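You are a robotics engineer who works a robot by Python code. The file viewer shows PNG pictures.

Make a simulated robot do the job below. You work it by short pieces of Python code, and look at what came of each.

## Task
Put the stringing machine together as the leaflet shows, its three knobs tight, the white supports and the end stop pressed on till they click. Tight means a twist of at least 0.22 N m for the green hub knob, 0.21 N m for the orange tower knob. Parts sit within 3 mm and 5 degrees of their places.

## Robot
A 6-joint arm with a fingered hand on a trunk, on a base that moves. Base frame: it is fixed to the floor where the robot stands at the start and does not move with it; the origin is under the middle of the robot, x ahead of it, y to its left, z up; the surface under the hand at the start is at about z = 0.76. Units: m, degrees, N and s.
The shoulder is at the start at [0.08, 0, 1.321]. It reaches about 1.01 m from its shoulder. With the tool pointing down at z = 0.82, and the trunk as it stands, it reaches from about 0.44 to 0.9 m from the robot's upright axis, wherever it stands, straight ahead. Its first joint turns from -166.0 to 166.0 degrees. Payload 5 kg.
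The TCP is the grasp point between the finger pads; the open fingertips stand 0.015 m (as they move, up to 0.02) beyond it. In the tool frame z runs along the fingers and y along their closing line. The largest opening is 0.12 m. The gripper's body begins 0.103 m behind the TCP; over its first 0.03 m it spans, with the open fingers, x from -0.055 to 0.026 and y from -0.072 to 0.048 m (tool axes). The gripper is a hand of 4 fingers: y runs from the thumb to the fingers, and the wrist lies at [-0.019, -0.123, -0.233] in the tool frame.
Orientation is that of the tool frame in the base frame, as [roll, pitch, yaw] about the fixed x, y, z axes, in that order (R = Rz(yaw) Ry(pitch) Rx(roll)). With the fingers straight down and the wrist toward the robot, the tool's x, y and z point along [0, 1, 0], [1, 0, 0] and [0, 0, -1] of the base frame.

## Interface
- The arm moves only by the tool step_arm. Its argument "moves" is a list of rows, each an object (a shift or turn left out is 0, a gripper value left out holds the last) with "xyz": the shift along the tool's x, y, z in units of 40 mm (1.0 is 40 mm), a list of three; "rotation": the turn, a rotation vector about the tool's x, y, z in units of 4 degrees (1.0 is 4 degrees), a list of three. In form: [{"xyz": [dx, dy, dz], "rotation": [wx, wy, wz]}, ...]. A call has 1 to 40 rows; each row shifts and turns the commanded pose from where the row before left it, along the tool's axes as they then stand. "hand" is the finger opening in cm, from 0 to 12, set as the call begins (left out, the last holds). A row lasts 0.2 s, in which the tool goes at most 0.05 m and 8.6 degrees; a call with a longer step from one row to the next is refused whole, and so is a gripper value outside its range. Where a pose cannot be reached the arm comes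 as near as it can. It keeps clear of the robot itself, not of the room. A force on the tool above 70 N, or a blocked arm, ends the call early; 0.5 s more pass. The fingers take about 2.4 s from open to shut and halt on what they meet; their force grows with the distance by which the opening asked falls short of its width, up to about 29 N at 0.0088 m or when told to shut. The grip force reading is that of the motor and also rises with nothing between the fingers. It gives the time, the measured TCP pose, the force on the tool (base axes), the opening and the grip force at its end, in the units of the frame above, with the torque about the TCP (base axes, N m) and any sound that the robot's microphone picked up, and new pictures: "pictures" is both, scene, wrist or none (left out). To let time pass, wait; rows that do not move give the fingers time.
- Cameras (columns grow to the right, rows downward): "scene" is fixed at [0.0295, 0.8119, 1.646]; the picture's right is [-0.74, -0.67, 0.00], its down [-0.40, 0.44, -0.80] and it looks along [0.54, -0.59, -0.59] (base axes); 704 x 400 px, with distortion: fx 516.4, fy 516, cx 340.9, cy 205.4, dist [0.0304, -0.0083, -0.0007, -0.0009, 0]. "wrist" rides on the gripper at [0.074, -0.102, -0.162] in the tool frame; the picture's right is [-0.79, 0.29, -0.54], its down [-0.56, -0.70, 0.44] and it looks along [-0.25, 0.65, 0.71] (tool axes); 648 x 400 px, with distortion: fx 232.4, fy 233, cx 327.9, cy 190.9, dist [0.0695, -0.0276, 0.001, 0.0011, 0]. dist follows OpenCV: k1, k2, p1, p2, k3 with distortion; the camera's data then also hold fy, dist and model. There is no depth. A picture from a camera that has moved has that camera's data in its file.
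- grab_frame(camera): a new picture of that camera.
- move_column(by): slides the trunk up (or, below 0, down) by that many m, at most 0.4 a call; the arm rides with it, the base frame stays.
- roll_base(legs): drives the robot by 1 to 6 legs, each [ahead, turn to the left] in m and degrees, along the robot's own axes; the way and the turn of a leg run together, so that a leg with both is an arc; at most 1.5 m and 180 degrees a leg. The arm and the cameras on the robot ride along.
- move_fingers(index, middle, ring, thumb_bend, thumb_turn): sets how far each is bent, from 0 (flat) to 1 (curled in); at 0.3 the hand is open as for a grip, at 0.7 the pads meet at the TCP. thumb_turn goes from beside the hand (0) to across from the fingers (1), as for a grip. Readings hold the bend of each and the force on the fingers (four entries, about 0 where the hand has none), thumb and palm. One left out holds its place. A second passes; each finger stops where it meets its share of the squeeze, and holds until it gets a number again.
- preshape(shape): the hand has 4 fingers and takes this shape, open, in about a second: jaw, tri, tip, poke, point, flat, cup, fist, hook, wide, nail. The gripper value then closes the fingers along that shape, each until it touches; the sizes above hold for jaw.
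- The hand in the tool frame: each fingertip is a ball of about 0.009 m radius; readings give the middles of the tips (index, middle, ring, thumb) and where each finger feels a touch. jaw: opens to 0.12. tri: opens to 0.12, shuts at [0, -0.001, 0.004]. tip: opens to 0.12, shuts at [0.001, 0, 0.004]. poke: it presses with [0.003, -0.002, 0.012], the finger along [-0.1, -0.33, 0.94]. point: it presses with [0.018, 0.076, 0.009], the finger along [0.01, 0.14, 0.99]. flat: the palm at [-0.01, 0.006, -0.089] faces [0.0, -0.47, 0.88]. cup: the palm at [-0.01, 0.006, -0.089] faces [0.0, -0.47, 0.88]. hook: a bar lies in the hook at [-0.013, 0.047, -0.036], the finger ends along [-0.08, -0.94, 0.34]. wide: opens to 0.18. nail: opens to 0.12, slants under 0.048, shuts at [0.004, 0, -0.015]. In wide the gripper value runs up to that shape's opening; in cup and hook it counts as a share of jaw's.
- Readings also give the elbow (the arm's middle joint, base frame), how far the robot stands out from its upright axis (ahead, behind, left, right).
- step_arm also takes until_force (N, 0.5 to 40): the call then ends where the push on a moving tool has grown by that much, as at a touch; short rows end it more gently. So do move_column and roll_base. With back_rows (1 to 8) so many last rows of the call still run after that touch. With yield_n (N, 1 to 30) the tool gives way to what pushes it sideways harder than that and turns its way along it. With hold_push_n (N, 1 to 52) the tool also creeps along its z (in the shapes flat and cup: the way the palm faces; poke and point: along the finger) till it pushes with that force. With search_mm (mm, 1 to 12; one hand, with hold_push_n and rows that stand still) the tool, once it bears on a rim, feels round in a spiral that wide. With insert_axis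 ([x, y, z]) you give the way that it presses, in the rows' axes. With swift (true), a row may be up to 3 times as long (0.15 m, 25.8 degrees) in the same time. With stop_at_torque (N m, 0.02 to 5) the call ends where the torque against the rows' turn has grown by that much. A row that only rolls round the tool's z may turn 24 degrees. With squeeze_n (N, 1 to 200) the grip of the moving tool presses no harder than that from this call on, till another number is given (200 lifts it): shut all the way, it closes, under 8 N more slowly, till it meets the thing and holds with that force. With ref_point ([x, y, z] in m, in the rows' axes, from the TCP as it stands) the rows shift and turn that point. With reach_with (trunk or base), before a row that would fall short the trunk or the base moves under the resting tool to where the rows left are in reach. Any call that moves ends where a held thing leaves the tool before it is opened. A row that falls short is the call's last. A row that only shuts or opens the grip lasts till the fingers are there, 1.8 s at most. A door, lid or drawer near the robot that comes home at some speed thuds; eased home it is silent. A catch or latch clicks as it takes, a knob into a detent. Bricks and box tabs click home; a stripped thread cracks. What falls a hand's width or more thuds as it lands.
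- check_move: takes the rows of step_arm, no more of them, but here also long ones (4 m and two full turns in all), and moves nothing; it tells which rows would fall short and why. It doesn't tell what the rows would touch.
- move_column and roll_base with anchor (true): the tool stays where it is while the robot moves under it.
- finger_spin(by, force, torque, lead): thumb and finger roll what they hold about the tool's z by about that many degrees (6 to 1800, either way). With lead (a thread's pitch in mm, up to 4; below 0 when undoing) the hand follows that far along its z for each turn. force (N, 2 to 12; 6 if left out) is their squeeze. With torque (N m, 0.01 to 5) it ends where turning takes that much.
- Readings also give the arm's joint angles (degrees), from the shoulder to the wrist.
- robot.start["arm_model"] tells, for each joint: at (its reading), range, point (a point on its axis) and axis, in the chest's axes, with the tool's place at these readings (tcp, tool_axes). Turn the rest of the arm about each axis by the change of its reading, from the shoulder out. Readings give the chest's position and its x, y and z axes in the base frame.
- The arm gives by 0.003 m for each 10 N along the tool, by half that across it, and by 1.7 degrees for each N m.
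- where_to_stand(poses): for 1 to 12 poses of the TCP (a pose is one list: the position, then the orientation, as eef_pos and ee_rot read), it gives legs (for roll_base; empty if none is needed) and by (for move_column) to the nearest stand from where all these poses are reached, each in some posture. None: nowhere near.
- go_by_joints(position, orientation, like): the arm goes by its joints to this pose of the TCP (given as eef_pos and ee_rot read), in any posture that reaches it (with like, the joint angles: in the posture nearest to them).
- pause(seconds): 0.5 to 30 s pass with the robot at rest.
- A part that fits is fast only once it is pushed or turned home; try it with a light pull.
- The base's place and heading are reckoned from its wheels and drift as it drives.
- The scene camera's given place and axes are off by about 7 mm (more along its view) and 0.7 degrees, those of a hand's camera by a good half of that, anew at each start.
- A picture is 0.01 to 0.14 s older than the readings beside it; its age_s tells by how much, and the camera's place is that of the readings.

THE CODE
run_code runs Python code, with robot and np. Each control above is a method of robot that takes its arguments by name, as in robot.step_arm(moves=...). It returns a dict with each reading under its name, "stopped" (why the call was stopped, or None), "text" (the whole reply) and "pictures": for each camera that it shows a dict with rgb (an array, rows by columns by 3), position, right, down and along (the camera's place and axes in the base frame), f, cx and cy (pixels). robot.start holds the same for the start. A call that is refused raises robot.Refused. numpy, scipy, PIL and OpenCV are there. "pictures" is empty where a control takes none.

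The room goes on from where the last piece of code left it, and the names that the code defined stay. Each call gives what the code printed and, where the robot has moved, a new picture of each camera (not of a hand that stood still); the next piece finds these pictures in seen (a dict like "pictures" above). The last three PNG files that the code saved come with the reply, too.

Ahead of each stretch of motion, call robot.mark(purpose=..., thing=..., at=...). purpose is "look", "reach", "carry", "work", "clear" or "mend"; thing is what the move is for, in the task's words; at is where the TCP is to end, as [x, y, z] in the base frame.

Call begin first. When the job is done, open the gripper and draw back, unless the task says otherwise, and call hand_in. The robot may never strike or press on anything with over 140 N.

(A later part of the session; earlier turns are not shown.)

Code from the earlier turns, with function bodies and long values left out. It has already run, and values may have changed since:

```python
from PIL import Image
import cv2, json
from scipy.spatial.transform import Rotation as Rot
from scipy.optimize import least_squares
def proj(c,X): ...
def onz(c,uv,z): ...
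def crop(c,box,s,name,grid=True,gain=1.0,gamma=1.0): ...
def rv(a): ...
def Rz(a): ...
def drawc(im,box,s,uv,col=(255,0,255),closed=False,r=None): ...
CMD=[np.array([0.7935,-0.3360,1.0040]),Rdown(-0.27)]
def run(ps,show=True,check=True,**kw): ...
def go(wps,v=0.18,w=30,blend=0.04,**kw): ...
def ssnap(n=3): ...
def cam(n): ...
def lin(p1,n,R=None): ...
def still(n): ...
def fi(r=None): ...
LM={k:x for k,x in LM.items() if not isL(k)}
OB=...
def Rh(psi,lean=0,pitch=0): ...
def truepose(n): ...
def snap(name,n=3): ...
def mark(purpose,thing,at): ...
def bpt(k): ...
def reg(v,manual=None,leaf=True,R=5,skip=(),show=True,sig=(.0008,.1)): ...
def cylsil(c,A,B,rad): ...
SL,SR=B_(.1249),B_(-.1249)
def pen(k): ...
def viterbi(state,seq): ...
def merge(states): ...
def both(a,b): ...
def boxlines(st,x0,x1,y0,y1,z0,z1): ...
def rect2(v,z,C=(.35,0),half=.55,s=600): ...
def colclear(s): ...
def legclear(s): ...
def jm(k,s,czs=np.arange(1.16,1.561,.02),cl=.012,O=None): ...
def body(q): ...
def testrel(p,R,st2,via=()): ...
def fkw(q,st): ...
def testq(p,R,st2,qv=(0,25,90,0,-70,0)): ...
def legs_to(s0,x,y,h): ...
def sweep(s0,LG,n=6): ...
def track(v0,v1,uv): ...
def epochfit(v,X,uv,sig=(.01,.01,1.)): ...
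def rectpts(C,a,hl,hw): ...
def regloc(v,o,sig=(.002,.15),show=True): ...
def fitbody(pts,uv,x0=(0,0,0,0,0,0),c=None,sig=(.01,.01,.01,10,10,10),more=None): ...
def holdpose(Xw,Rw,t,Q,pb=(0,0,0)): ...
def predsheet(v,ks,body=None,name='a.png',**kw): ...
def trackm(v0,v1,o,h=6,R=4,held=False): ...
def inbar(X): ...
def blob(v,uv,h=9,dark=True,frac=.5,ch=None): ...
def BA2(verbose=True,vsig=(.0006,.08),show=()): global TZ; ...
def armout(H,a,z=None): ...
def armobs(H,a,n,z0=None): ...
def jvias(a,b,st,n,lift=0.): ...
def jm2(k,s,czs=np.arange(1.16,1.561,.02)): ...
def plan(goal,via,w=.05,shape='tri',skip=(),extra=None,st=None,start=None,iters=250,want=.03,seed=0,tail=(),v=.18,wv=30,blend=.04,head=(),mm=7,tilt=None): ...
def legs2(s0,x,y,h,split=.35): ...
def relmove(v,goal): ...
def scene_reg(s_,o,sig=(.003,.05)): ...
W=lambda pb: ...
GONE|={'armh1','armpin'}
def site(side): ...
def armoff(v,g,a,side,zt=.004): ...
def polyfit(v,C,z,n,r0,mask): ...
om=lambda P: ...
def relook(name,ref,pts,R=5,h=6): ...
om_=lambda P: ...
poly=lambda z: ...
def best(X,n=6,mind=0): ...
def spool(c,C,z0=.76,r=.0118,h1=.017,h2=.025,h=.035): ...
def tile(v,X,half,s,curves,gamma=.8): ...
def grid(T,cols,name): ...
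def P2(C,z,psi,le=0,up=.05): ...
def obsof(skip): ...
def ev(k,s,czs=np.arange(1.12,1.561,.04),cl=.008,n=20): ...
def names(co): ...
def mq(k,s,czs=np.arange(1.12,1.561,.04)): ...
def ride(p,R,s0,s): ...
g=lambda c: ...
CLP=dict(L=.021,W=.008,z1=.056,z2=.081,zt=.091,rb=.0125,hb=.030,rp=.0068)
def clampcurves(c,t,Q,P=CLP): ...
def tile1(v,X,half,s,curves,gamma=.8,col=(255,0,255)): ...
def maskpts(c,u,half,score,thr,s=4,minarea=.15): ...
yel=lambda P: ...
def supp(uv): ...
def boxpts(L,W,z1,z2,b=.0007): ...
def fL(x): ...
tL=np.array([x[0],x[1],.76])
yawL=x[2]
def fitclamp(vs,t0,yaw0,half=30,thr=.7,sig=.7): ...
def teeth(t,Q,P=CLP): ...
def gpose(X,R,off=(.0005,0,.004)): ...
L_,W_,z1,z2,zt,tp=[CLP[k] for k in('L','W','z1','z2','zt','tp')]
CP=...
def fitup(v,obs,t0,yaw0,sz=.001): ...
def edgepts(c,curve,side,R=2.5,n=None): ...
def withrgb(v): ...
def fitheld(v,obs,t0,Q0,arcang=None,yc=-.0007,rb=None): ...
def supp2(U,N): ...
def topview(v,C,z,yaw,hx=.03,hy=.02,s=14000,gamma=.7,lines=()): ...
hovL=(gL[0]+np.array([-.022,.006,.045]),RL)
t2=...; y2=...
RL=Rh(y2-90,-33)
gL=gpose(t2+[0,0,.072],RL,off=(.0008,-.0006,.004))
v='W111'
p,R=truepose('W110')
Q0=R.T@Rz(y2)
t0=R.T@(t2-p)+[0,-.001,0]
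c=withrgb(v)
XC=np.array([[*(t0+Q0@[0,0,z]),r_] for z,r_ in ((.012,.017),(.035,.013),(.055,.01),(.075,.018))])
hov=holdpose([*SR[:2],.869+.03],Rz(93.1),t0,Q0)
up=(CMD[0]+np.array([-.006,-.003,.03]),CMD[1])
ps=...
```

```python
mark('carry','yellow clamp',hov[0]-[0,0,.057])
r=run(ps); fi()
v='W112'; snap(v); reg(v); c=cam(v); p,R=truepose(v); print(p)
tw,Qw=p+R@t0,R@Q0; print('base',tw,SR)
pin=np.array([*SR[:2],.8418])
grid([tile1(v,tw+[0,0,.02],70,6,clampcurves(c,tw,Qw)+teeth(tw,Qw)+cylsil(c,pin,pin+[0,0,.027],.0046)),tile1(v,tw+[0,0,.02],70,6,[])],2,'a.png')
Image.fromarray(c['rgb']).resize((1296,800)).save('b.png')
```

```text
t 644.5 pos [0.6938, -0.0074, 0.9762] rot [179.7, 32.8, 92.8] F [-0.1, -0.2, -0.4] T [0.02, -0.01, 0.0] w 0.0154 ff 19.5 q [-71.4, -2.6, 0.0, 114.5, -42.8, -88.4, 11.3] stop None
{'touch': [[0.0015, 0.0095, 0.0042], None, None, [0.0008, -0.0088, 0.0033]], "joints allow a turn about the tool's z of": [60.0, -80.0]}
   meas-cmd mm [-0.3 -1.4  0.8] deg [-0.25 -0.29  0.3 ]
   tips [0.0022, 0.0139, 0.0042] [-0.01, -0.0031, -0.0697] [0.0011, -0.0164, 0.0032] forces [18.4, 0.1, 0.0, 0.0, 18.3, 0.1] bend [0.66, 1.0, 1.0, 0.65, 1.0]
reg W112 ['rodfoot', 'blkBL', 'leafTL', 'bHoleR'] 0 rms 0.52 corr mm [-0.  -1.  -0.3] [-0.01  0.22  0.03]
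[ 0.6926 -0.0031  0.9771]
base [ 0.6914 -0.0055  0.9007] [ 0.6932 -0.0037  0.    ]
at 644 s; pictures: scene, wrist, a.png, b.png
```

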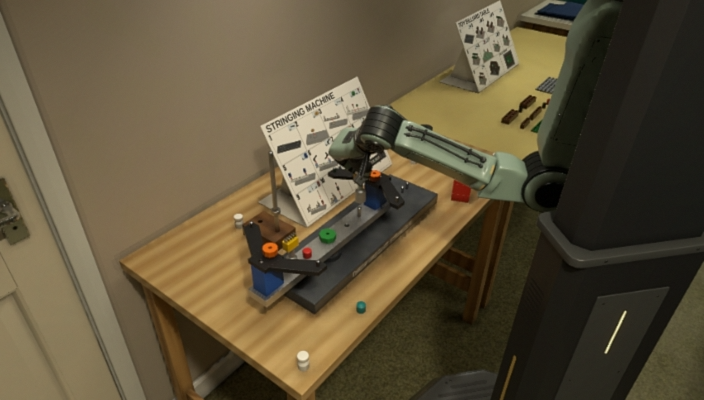

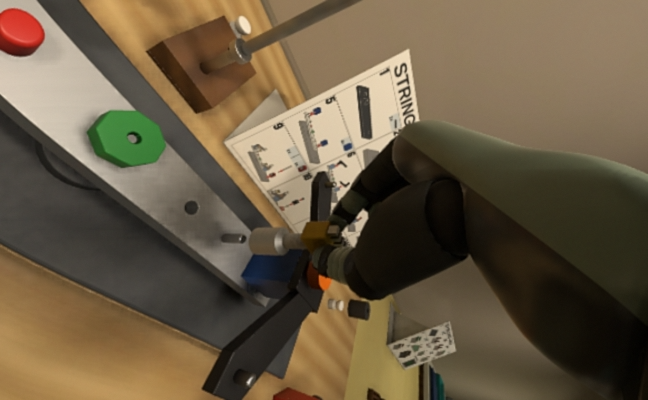

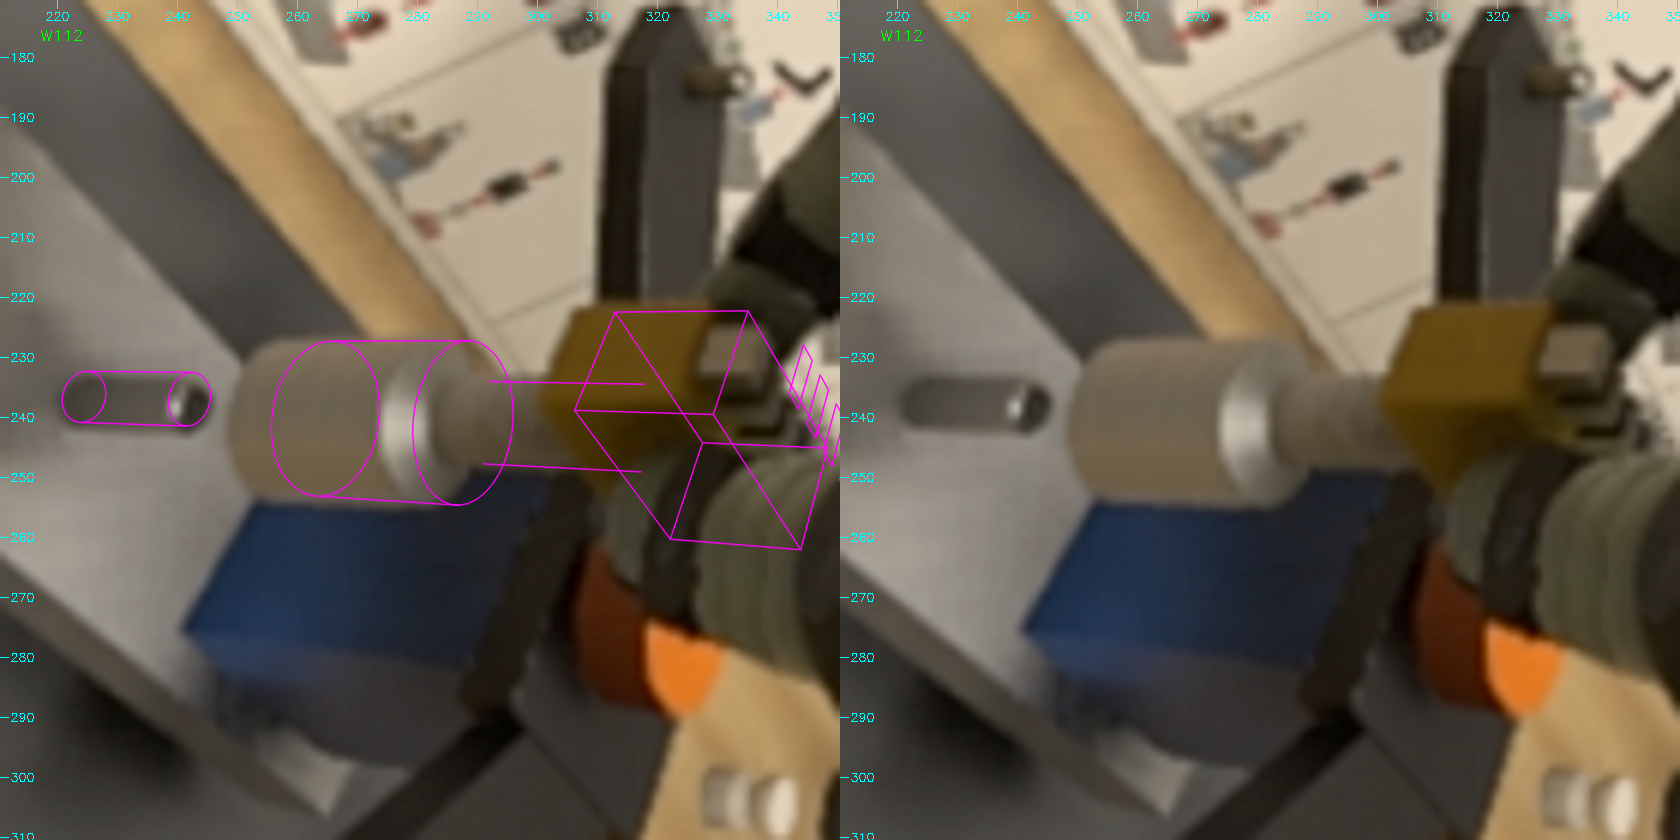

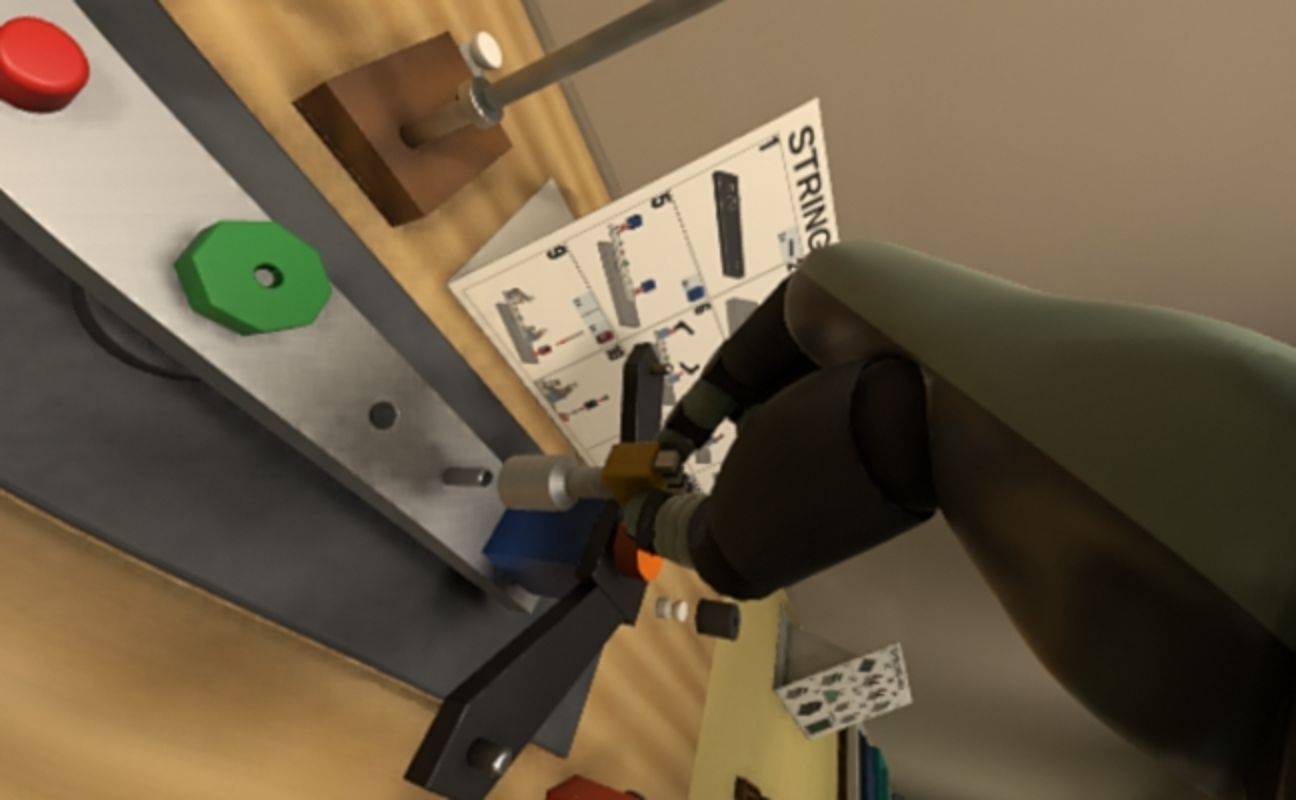

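```python
v='W112'
obsC={'bBL':(306.7,220.8),'bFL':(300.3,237.2),'tBL':(329,220.6),'tFL':(323.3,238),'base':(257.7,240.3)}
t1=t0+Q0@[0,0,-.006]
tC,QC=fitheld(v,obsC,t1,Q0,arcang=np.arange(-40,120,12),yc=0.,rb=.0125)
c=cam(v); p,R=truepose(v); tw,Qw=p+R@tC,R@QC; PR_=onz(c,np.array((224.3,237.6)),.8418); print(tw,PR_,onz(c,np.array((242,238)),.869),Qw[:,2],np.degrees(np.arctan2(Qw[1,0],Qw[0,0])))
print('pinch in clamp frame',QC.T@(np.array([.001,0,.004])-tC))
cv_=clampcurves(c,tw,Qw)+teeth(tw,Qw)+cylsil(c,PR_,PR_+[0,0,.027],.0046)
bx=np.array((212,210,352,265)); im=crop(c,bx,12,None,gamma=.7); im0=im.copy()
for X_ in cv_: drawc(im,bx,12,proj(c,X_),(255,0,255))
Image.fromarray(np.vstack([im,im0])).save('a.png')
S112=ssnap(5); crop(S112,(335,170,385,230),14,'b.png')
```

```text
shift [0.8 1.1 0.2] rot [ 2.7  2.2 -1.4] sd [0.4 0.5 1.1] [0.8 0.4 1.5] res [[-0.2, 0.5], [0.1, 0.2], [-0.3, 0.0], [0.4, -0.7], [-0.6, 0.0]]
[ 0.6885 -0.0023  0.8943] [ 0.6923 -0.0042  0.8418] [ 0.6923 -0.0041  0.869 ] [ 0.0532 -0.0302  0.9981] 93.23961325436825
pinch in clamp frame [0.0002 0.0001 0.0791]
at 644 s; pictures: a.png, b.png
```

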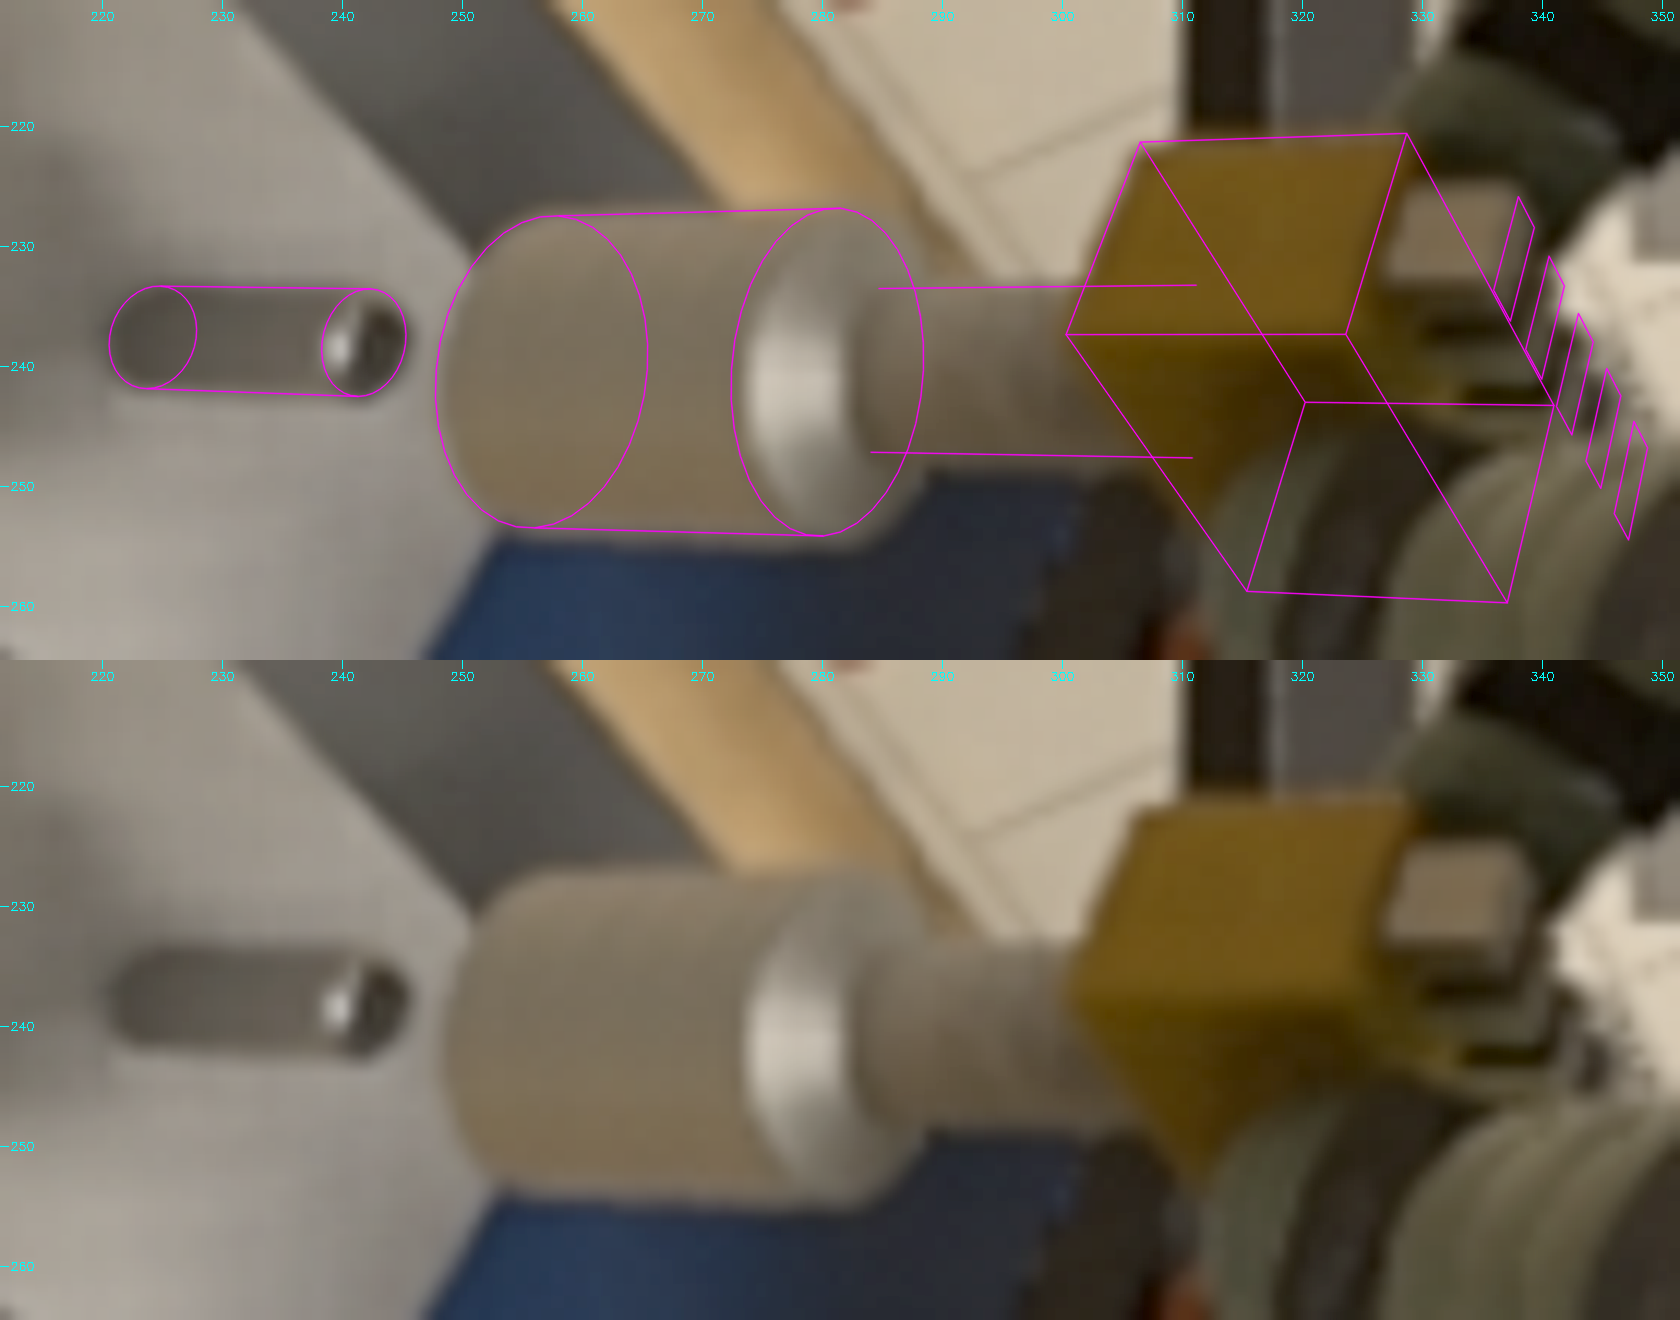

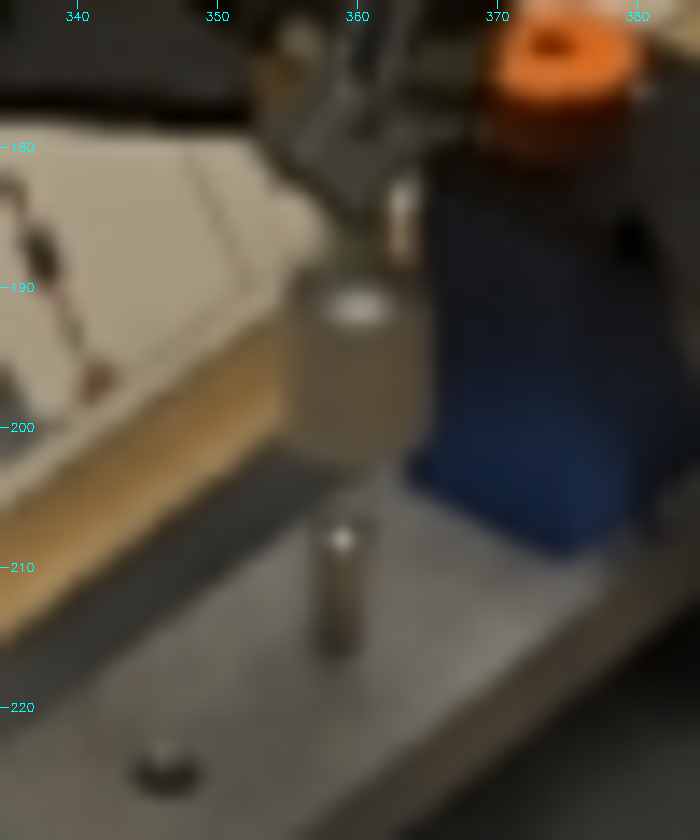

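```python
def snapn(c,uv,nr,R=2.):
    ss=np.arange(-R-.6,R+.61,.1); q=(uv[:,None]+ss[None,:,None]*nr[:,None]).astype(np.float32)
    P=cv2.remap(c['rgb'].astype(np.float32),q[...,0],q[...,1],cv2.INTER_CUBIC); g_=np.linalg.norm(P[:,12:]-P[:,:-12],axis=2); w=np.clip(g_-.6*g_.max(1,keepdims=True),0,None)**2; i=g_.argmax(1)
    w*=abs(np.arange(g_.shape[1])[None]-i[:,None])<9
    d=(w*ss[6:-6]).sum(1)/w.sum(1); return d,g_.max(1)
def efit(c,model,x0,prior,xs,R=(2.5,1.5,1.2),sig=.4,gmin=8):
    "model(x)-> list of 3D polylines (visible edges)"
    x=np.array(x0,float)
    for R_ in R:
        U=[proj(c,e) for e in model(x)]; N=[]
        for u in U: tg=np.gradient(u,axis=0); n_=np.c_[tg[:,1],-tg[:,0]]; N.append(n_/np.linalg.norm(n_,axis=1)[:,None])
        U,N=np.vstack(U),np.vstack(N); d,g_=snapn(c,U,N,R_); E=U+d[:,None]*N; w=(g_>gmin)*1.
        f=lambda x:np.r_[w*((proj(c,np.vstack(model(x)))-E)*N).sum(1)/sig,prior(x)]
        s=least_squares(f,x,x_scale=xs,loss='soft_l1'); x=s.x
    return x,np.sqrt(np.diag(np.linalg.pinv(s.jac.T@s.jac))),E[w>0],np.median(abs(s.fun[:len(w)][w>0]))*sig
def ln(a,b,n,lo=.12,hi=.88): return np.array(a)+np.linspace(lo,hi,n)[:,None]*(np.array(b)-np.array(a))
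def nearang(c,t,Q): d=Q.T@(c['position']-t); return np.degrees(np.arctan2(d[1],d[0]))
def ringp(r,z,a): a=np.radians(a); return np.c_[r*np.cos(a),r*np.sin(a),0*a+z]
def clampedges(c,t,Q,P):
    L,W,z1,z2,rb,hb,rp=P; a0=nearang(c,t,Q); F=lambda X:X@Q.T+t
    E=[ringp(rb,0,a0+np.linspace(-70,70,9)),ringp(rb,hb,a0+np.linspace(-50,50,7))]
    for s in (88,-88): E+=[ln(ringp(rb,0,np.array([a0+s]))[0],ringp(rb,hb,np.array([a0+s]))[0],6),ln(ringp(rp,hb+.012,np.array([a0+s]))[0],ringp(rp,hb+.024,np.array([a0+s]))[0],4)]
    E+=[ln([L,-W,z1],[L,-W,z2],6),ln([L,W,z1],[L,W,z2],5),ln([L,-W,z1],[L,W,z1],6),ln([L,W,z1],[0,W,z1],4)]
    return [F(e) for e in E]
P0=np.array([CLP[k] for k in ('L','W','z1','z2','rb','hb','rp')]); Ps=[]
for vv in ('W109','W110'):
    c_=cam(vv); md=lambda x:clampedges(c_,np.array([x[0],x[1],t2[2]]),Rz(x[2]),x[3:])
    x,sd,E,m=efit(c_,md,np.r_[t2[:2],y2,P0],lambda x:(x[3:]-P0)/.0007,np.r_[.001,.001,1,[.001]*7]); print(vv,x[:3].round(4),(x[3:]*1e3).round(2),m); Ps.append(x[3:])
PC=Ps[1]
def heldfit(v,t0,Q0,edges,zc,yc=0.,show=True,sy=.0005,st_=.002,R=(2.5,1.5,1.2)):
    c_=withrgb(v); pose_=lambda x:(t0+x[:3]+Q0@[0,0,zc]-rv(np.radians(x[3:]))@Q0@[0,0,zc],rv(np.radians(x[3:]))@Q0)
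    pr=lambda x:np.r_[((pose_(x)[0]+pose_(x)[1]@[0,0,zc])[1]-yc)/sy,x[:3]/st_,x[3:]/5]
    x,sd,E,m=efit(c_,lambda x:edges(c_,*pose_(x)),np.zeros(6),pr,[.001]*3+[1]*3,R=R)
    if show: print(v,'shift',(x[:3]*1e3).round(1),'rot',x[3:].round(1),'sd',(sd[:3]*1e3).round(1),sd[3:].round(1),'med %.2f'%m)
    return (*pose_(x),E)
ce=lambda c_,t,Q:clampedges(c_,t,Q,PC)
for vv,(ta,Qa),zc,yc in [('W111',(t0,Q0),.072,-.0011),('W112',(tC,QC),.079,.0003)]:
    tt,QQ,E=heldfit(vv,ta,Qa,ce,zc,yc); p,R=truepose(vv); print('  base',p+R@tt,'axis',(R@QQ)[:,2].round(3),'yaw',np.degrees(np.arctan2((R@QQ)[1,0],(R@QQ)[0,0])).round(1),'pinch',QQ.T@(np.array([.001,0,.004])-tt))
tC,QC=tt,QQ
c=withrgb('W112'); im=crop(c,bx,12,None,gamma=.7)
for X_ in ce(c,tC,QC): drawc(im,bx,12,proj(c,X_),(255,0,255))
for e in E: cv2.circle(im,tuple(((e-bx[:2]+.5)*12).astype(int).tolist()),2,(0,255,0),-1)
Image.fromarray(im).save('a.png')
```

```text
W109 [  0.5282   0.2408 166.0188] [15.96  8.39 60.74 82.3  12.81 31.06  6.83] 0.1481775721181383
W110 [  0.5282   0.2398 165.897 ] [16.3   8.34 60.74 82.3  12.95 30.74  6.98] 0.10211881486776866
W111 shift [ 0.7  0.1 -1.2] rot [-1.6  0.1 -5.9] sd [0.3 0.5 0.9] [0.6 0.3 1.1] med 0.17
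  base [0.5264 0.2376 0.7609] axis [0.008 0.032 0.999] yaw 170.6 pinch [-0.0009 -0.0012  0.0719]
W112 shift [ 0.4 -0.5 -0.2] rot [-0.3 -1.2  0.8] sd [0.3 0.6 1.1] [0.4 0.3 0.7] med 0.17
  base [ 0.6891 -0.0034  0.8941] axis [ 0.04  -0.011  0.999] yaw 92.8 pinch [-0.0002 -0.0004  0.0792]
at 644 s; pictures: a.png
```

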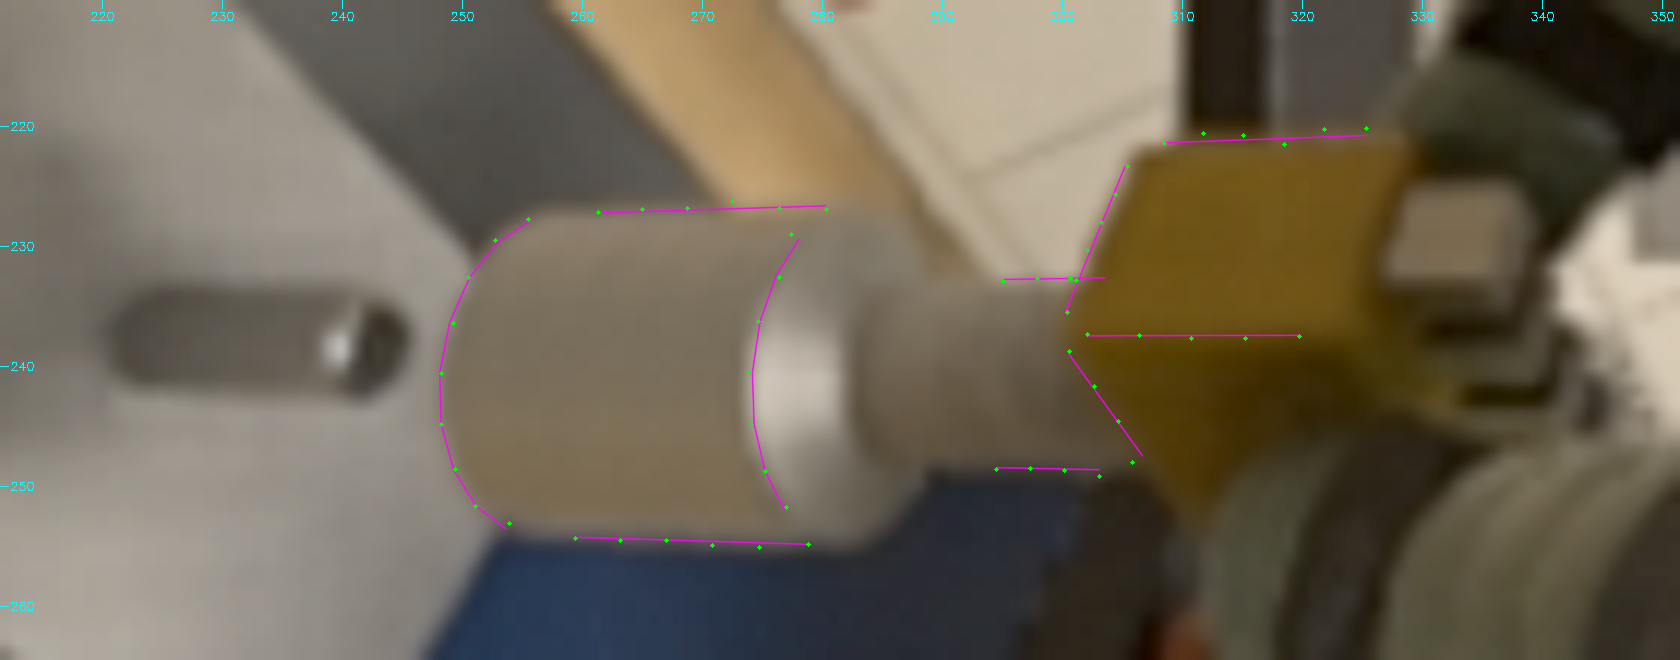

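```python
c=cam('W112')
ptsS={'_sR':((242,238),.869),'_hole':((191.3,207),.8418),'_g':((133.5,137.5),.8615),'_tB':((333.5,183.5),.935),'_tF':((251,380),.935),'_twr':((241.5,275.3),.8418),'_eF':((203,389),.911),'_lbl':((224,142.5),.762)}
for k,(uv,z) in ptsS.items(): LM[k]=onz(c,np.array(uv,float),z); GONE.add(k)
CMD[0],CMD[1]=truepose('W112'); RwC=Rz(93.1)
r=go([holdpose([*PR_[:2],.882],RwC,tC,QC),holdpose([*PR_[:2],.8735],RwC,tC,QC)],v=.04,blend=.008); fi()
o113=relook('W113','W112',{k:v[0] for k,v in ptsS.items()})
v='W113'; tC,QC,E=heldfit(v,tC,QC,ce,.079,.0003); c=cam(v); p,R=truepose(v); tw,Qw=p+R@tC,R@QC; print(tw,PR_,Qw[:,2],np.degrees(np.arctan2(Qw[1,0],Qw[0,0])),'pinch',QC.T@(np.array([.001,0,.004])-tC))
im=crop(c,bx,12,None,gamma=.7)
for X_ in ce(c,tw,Qw)+cylsil(c,PR_,PR_+[0,0,.027],.0046): drawc(im,bx,12,proj(c,X_),(255,0,255))
Image.fromarray(im).save('a.png')
```

```text
t 646.1 pos [0.6931, -0.0064, 0.9554] rot [176.9, 33.4, 91.4] F [-0.3, 0.0, -0.8] T [0.05, -0.03, 0.01] w 0.0154 ff 20.3 q [-72.5, -4.2, 0.0, 111.5, -45.1, -84.2, 15.9] stop None
{'touch': [[0.0011, 0.0087, 0.0042], None, None, [0.0003, -0.0091, 0.0037]], "joints allow a turn about the tool's z of": [70.0, -90.0]}
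   meas-cmd mm [ 1.1  0.8 -1.2] deg [ 0.21 -0.26 -0.31]
   tips [0.0022, 0.0139, 0.0042] [-0.01, -0.0031, -0.0697] [0.0011, -0.0164, 0.0032] forces [18.3, 0.0, 0.1, 0.0, 18.3, 0.1] bend [0.66, 1.0, 1.0, 0.65, 1.0]
regloc W113 [-1.8 -0.5  0.4] [-0.03 -0.1  -0.05] {'_hole': [-0.1, 0.5], '_g': [0.3, -0.1], '_tB': [1.7, -0.3], '_tF': [-0.4, 0.1], '_twr': [0.2, -0.3], '_lbl': [-0.5, 0.1]}
W113 shift [ 0.2 -0.6  0.1] rot [ 0.4 -0.   1.7] sd [0.4 0.7 1.2] [0.4 0.4 0.9] med 0.18
[ 0.6927 -0.0034  0.8723] [ 0.6923 -0.0042  0.8418] [-0.0156 -0.0036  0.9999] 91.0606884924758 pinch [-0.0003 -0.001   0.0794]
at 646 s; pictures: scene, wrist, a.png
```

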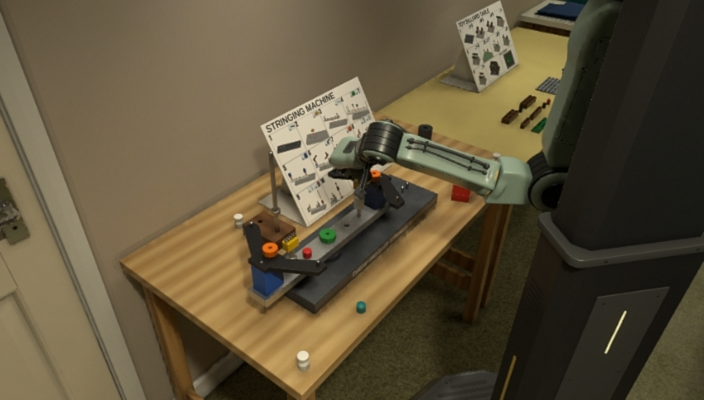

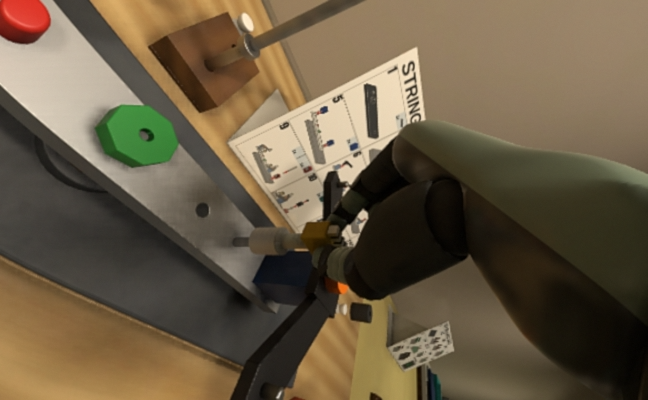

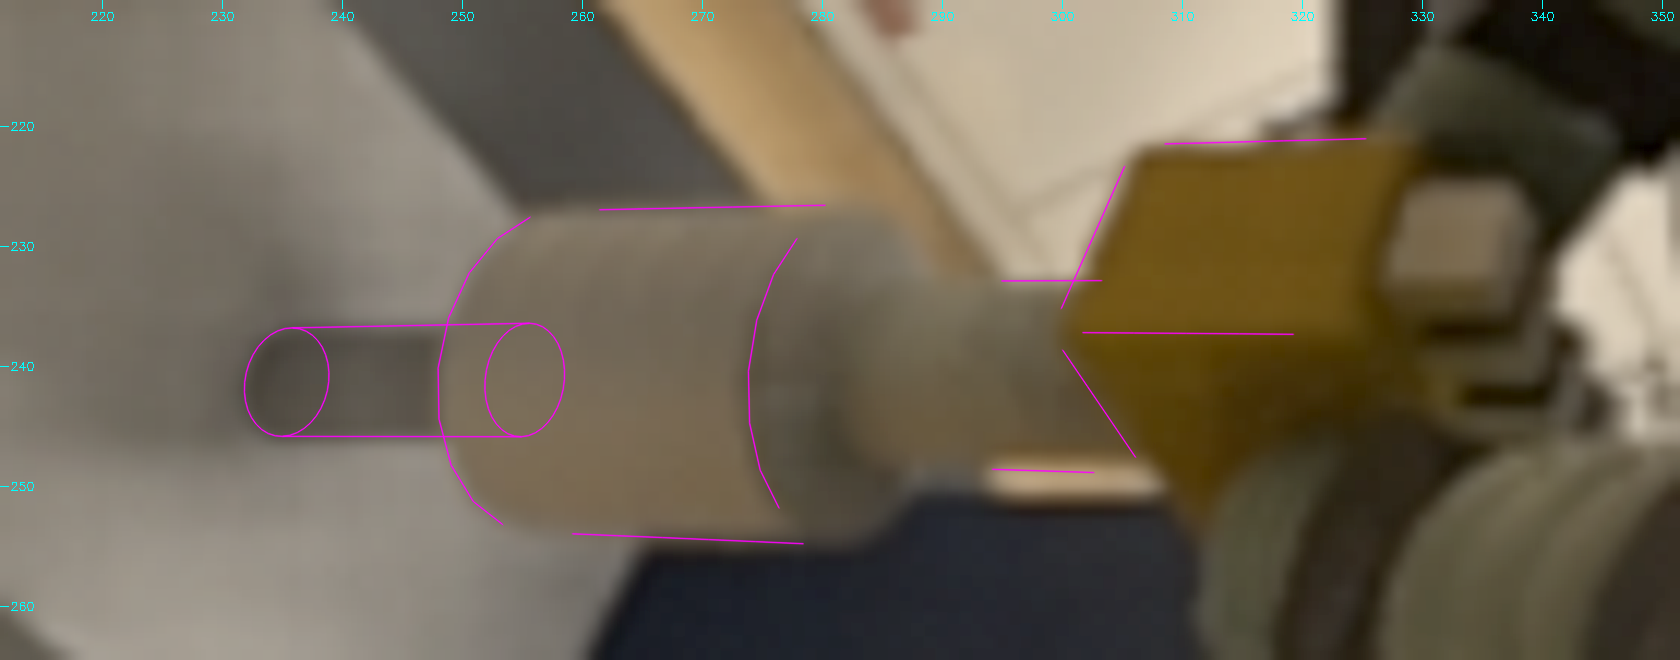

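```python
PR_=onz(cam('W113'),np.array((235.4,241.8)),.8418); print(PR_)
CMD[0],CMD[1]=truepose('W113')
RwC=Rot.from_matrix(np.array([Qw,Rz(93.1)])).mean([.4,.6]).as_matrix()
p1,R1=holdpose([*PR_[:2],.8712],RwC,tC,QC); p2,_=holdpose([*PR_[:2],.838],RwC,tC,QC)
ps=lin(p1,2,R1)+[(p1+(p2-p1)*k/10,R1) for k in range(1,11)]
r=run(ps,until_force=5); fi()
o114=relook('W114','W113',o113)
v='W114'; tC,QC,E=heldfit(v,tC,QC,ce,.079,.0003); c=cam(v); p,R=truepose(v); tw,Qw=p+R@tC,R@QC; print(tw,PR_,Qw[:,2],np.degrees(np.arctan2(Qw[1,0],Qw[0,0])),'pinch',QC.T@(np.array([.001,0,.004])-tC))
im=crop(c,bx,12,None,gamma=.7)
for X_ in ce(c,tw,Qw)+cylsil(c,PR_,PR_+[0,0,.027],.0046): drawc(im,bx,12,proj(c,X_),(255,0,255))
Image.fromarray(im).save('a.png')
```

```text
[ 0.6919 -0.0045  0.8418]
t 649.0 pos [0.6938, -0.0083, 0.9272] rot [177.4, 33.6, 92.6] F [-0.2, -0.7, 1.2] T [0.01, -0.07, 0.0] w 0.012 ff 20.3 q [-72.2, -5.0, 0.0, 107.6, -45.1, -80.3, 18.0] stop stopped in row 12: the force on the tool changed by as much as was asked; the commanded pose now lies on the row's line, as far along as the tool got
{'touch': [[0.004, 0.0079, 0.0041], None, None, [0.0014, -0.0095, 0.0019]], "joints allow a turn about the tool's z of": [70.0, -100.0], 'stopped in row 12': "the force on the tool changed by as much as was asked; the commanded pose now lies on the row's line, as far along as the tool got"}
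   tips [0.004, 0.0108, 0.0046] [-0.01, -0.0031, -0.0697] [0.0013, -0.0135, 0.0024] forces [15.6, 0.0, 0.0, 0.1, 15.5, 0.1] bend [0.7, 1.0, 1.0, 0.66, 1.0]
regloc W114 [ 0.5 -0.6 -0.2] [-0.22  0.1   0.35] {'_hole': [-0.3, 0.2], '_g': [0.1, 0.1], '_tB': [3.6, -3.0], '_twr': [0.0, -0.4], '_lbl': [-0.3, 0.5]}
W114 shift [1.  1.  1.7] rot [ 0.   1.1 -6.2] sd [0.3 0.5 0.9] [0.5 0.3 0.8] med 0.20
[ 0.6907 -0.004   0.8428] [ 0.6919 -0.0045  0.8418] [ 0.0536 -0.0037  0.9986] 97.64584355045574 pinch [-0.0002  0.0003  0.0814]
at 649 s; pictures: scene, wrist, a.png
```

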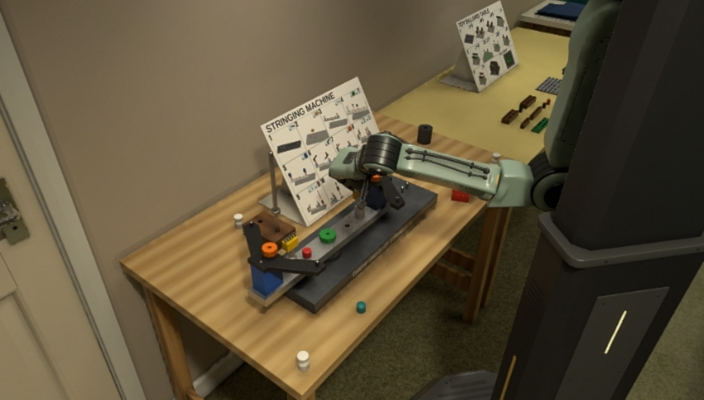

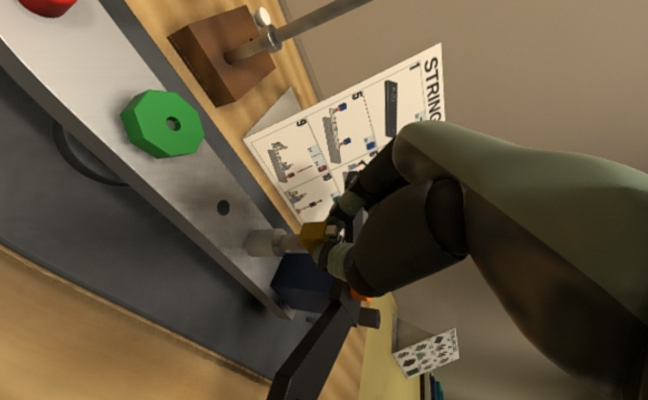

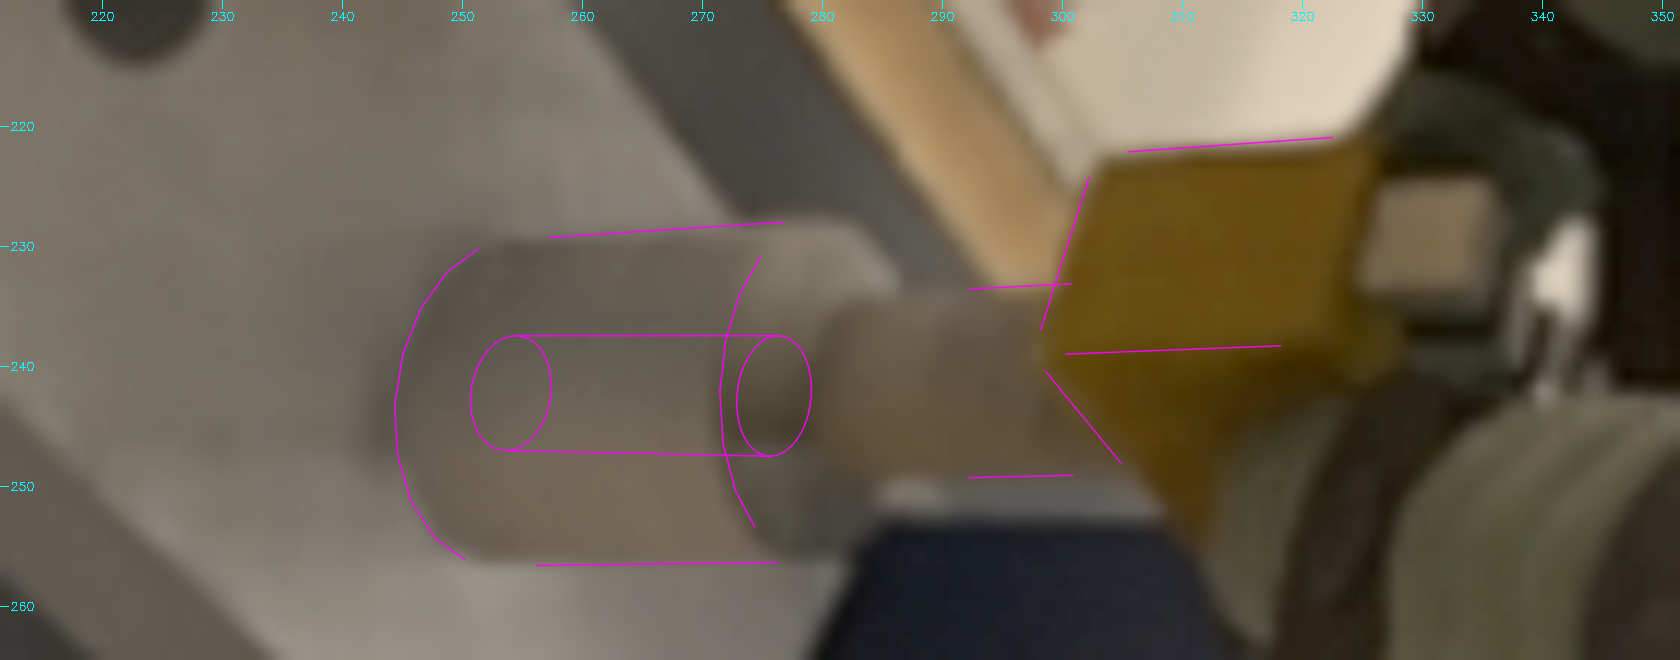

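```python
CMD[0],CMD[1]=truepose('W114')
piv=np.array([*PR_[:2],.92]); Rr=Rz(-4)
p1=piv+Rr@(CMD[0]-piv)+np.array([-.002,0,-.001]); R1=Rr@CMD[1]
r=run(lin(p1,3,R1)); fi()
mark('clear','yellow clamp',p1+[0,.02,.06])
r=run(still(5),hand=3.8); fi()
o115=relook('W115','W114',{k:x for k,x in o114.items() if k!='_tB'})
v='W115'; c=cam(v)
md=lambda x:clampedges(c,np.array([x[0],x[1],x[2]]),rv(np.radians([x[4],x[5],0]))@Rz(x[3]),PC)
x,sd,E,m=efit(c,md,np.r_[PR_,93.1,0,0],lambda x:np.r_[(x[:3]-PR_)/.001,x[4:]/1.5],np.r_[[.001]*3,1,1,1]); print(x.round(4),sd.round(4),m)
Qw=rv(np.radians([x[4],x[5],0]))@Rz(x[3])
bx2=np.array((230,205,360,275)); im=crop(c,bx2,12,None,gamma=.7)
for X_ in clampcurves(c,x[:3],Qw)[:6]+teeth(x[:3],Qw)+md(x): drawc(im,bx2,12,proj(c,X_),(255,0,255))
Image.fromarray(np.vstack([im,crop(c,bx2,12,None,gamma=.7)])).save('a.png')
```

```text
t 650.0 pos [0.6913, -0.007, 0.9271] rot [177.3, 33.4, 88.9] F [1.3, 0.5, 2.4] T [-0.03, -0.09, 0.04] w 0.012 ff 20.3 q [-72.9, -3.8, 0.0, 106.5, -46.3, -83.2, 21.2] stop None
{'touch': [[0.0042, 0.0081, 0.004], None, None, [0.0024, -0.0092, 0.0018]], "joints allow a turn about the tool's z of": [70.0, -100.0]}
   meas-cmd mm [-1.   0.5  0.2] deg [ 0.53 -0.13 -0.04]
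   tips [0.004, 0.0108, 0.0046] [-0.01, -0.0031, -0.0697] [0.0013, -0.0135, 0.0024] forces [15.6, 0.0, 0.0, 0.0, 15.3, 0.1] bend [0.7, 1.0, 1.0, 0.66, 1.0]
t 652.2 pos [0.6916, -0.0063, 0.9267] rot [177.6, 33.3, 89.1] F [-0.6, 0.2, -0.2] T [-0.01, 0.01, 0.0] w 0.0394 ff 0.0 q [-72.8, -3.9, 0.0, 106.5, -46.1, -83.2, 21.2] stop None
{'mean force': [0.1, -0.04, 0.71], "joints allow a turn about the tool's z of": [70.0, -100.0]}
   meas-cmd mm [-0.7  1.2 -0.2] deg [ 0.64  0.12 -0.  ]
   tips [0.0011, 0.0276, 0.0049] [-0.0107, -0.0041, -0.0555] [0.0002, -0.03, 0.0039] forces [0.1, 0.1, 0.0, 0.0, 0.0, 0.0] bend [0.57, 0.93, 0.95, 0.58, 1.0]
regloc W115 [ 0.5 -0.8 -0.1] [-0.25  0.09  0.17] {'_hole': [0.1, 0.0], '_g': [-0.1, 0.0], '_twr': [0.4, -0.3], '_lbl': [-0.2, 0.3]}
[ 0.6908 -0.0035  0.8417 92.5073  0.5446  0.314 ] [0.0004 0.0006 0.0007 0.7589 0.3411 0.3677] 0.17682017024163021
at 652 s; pictures: scene, wrist, a.png
```

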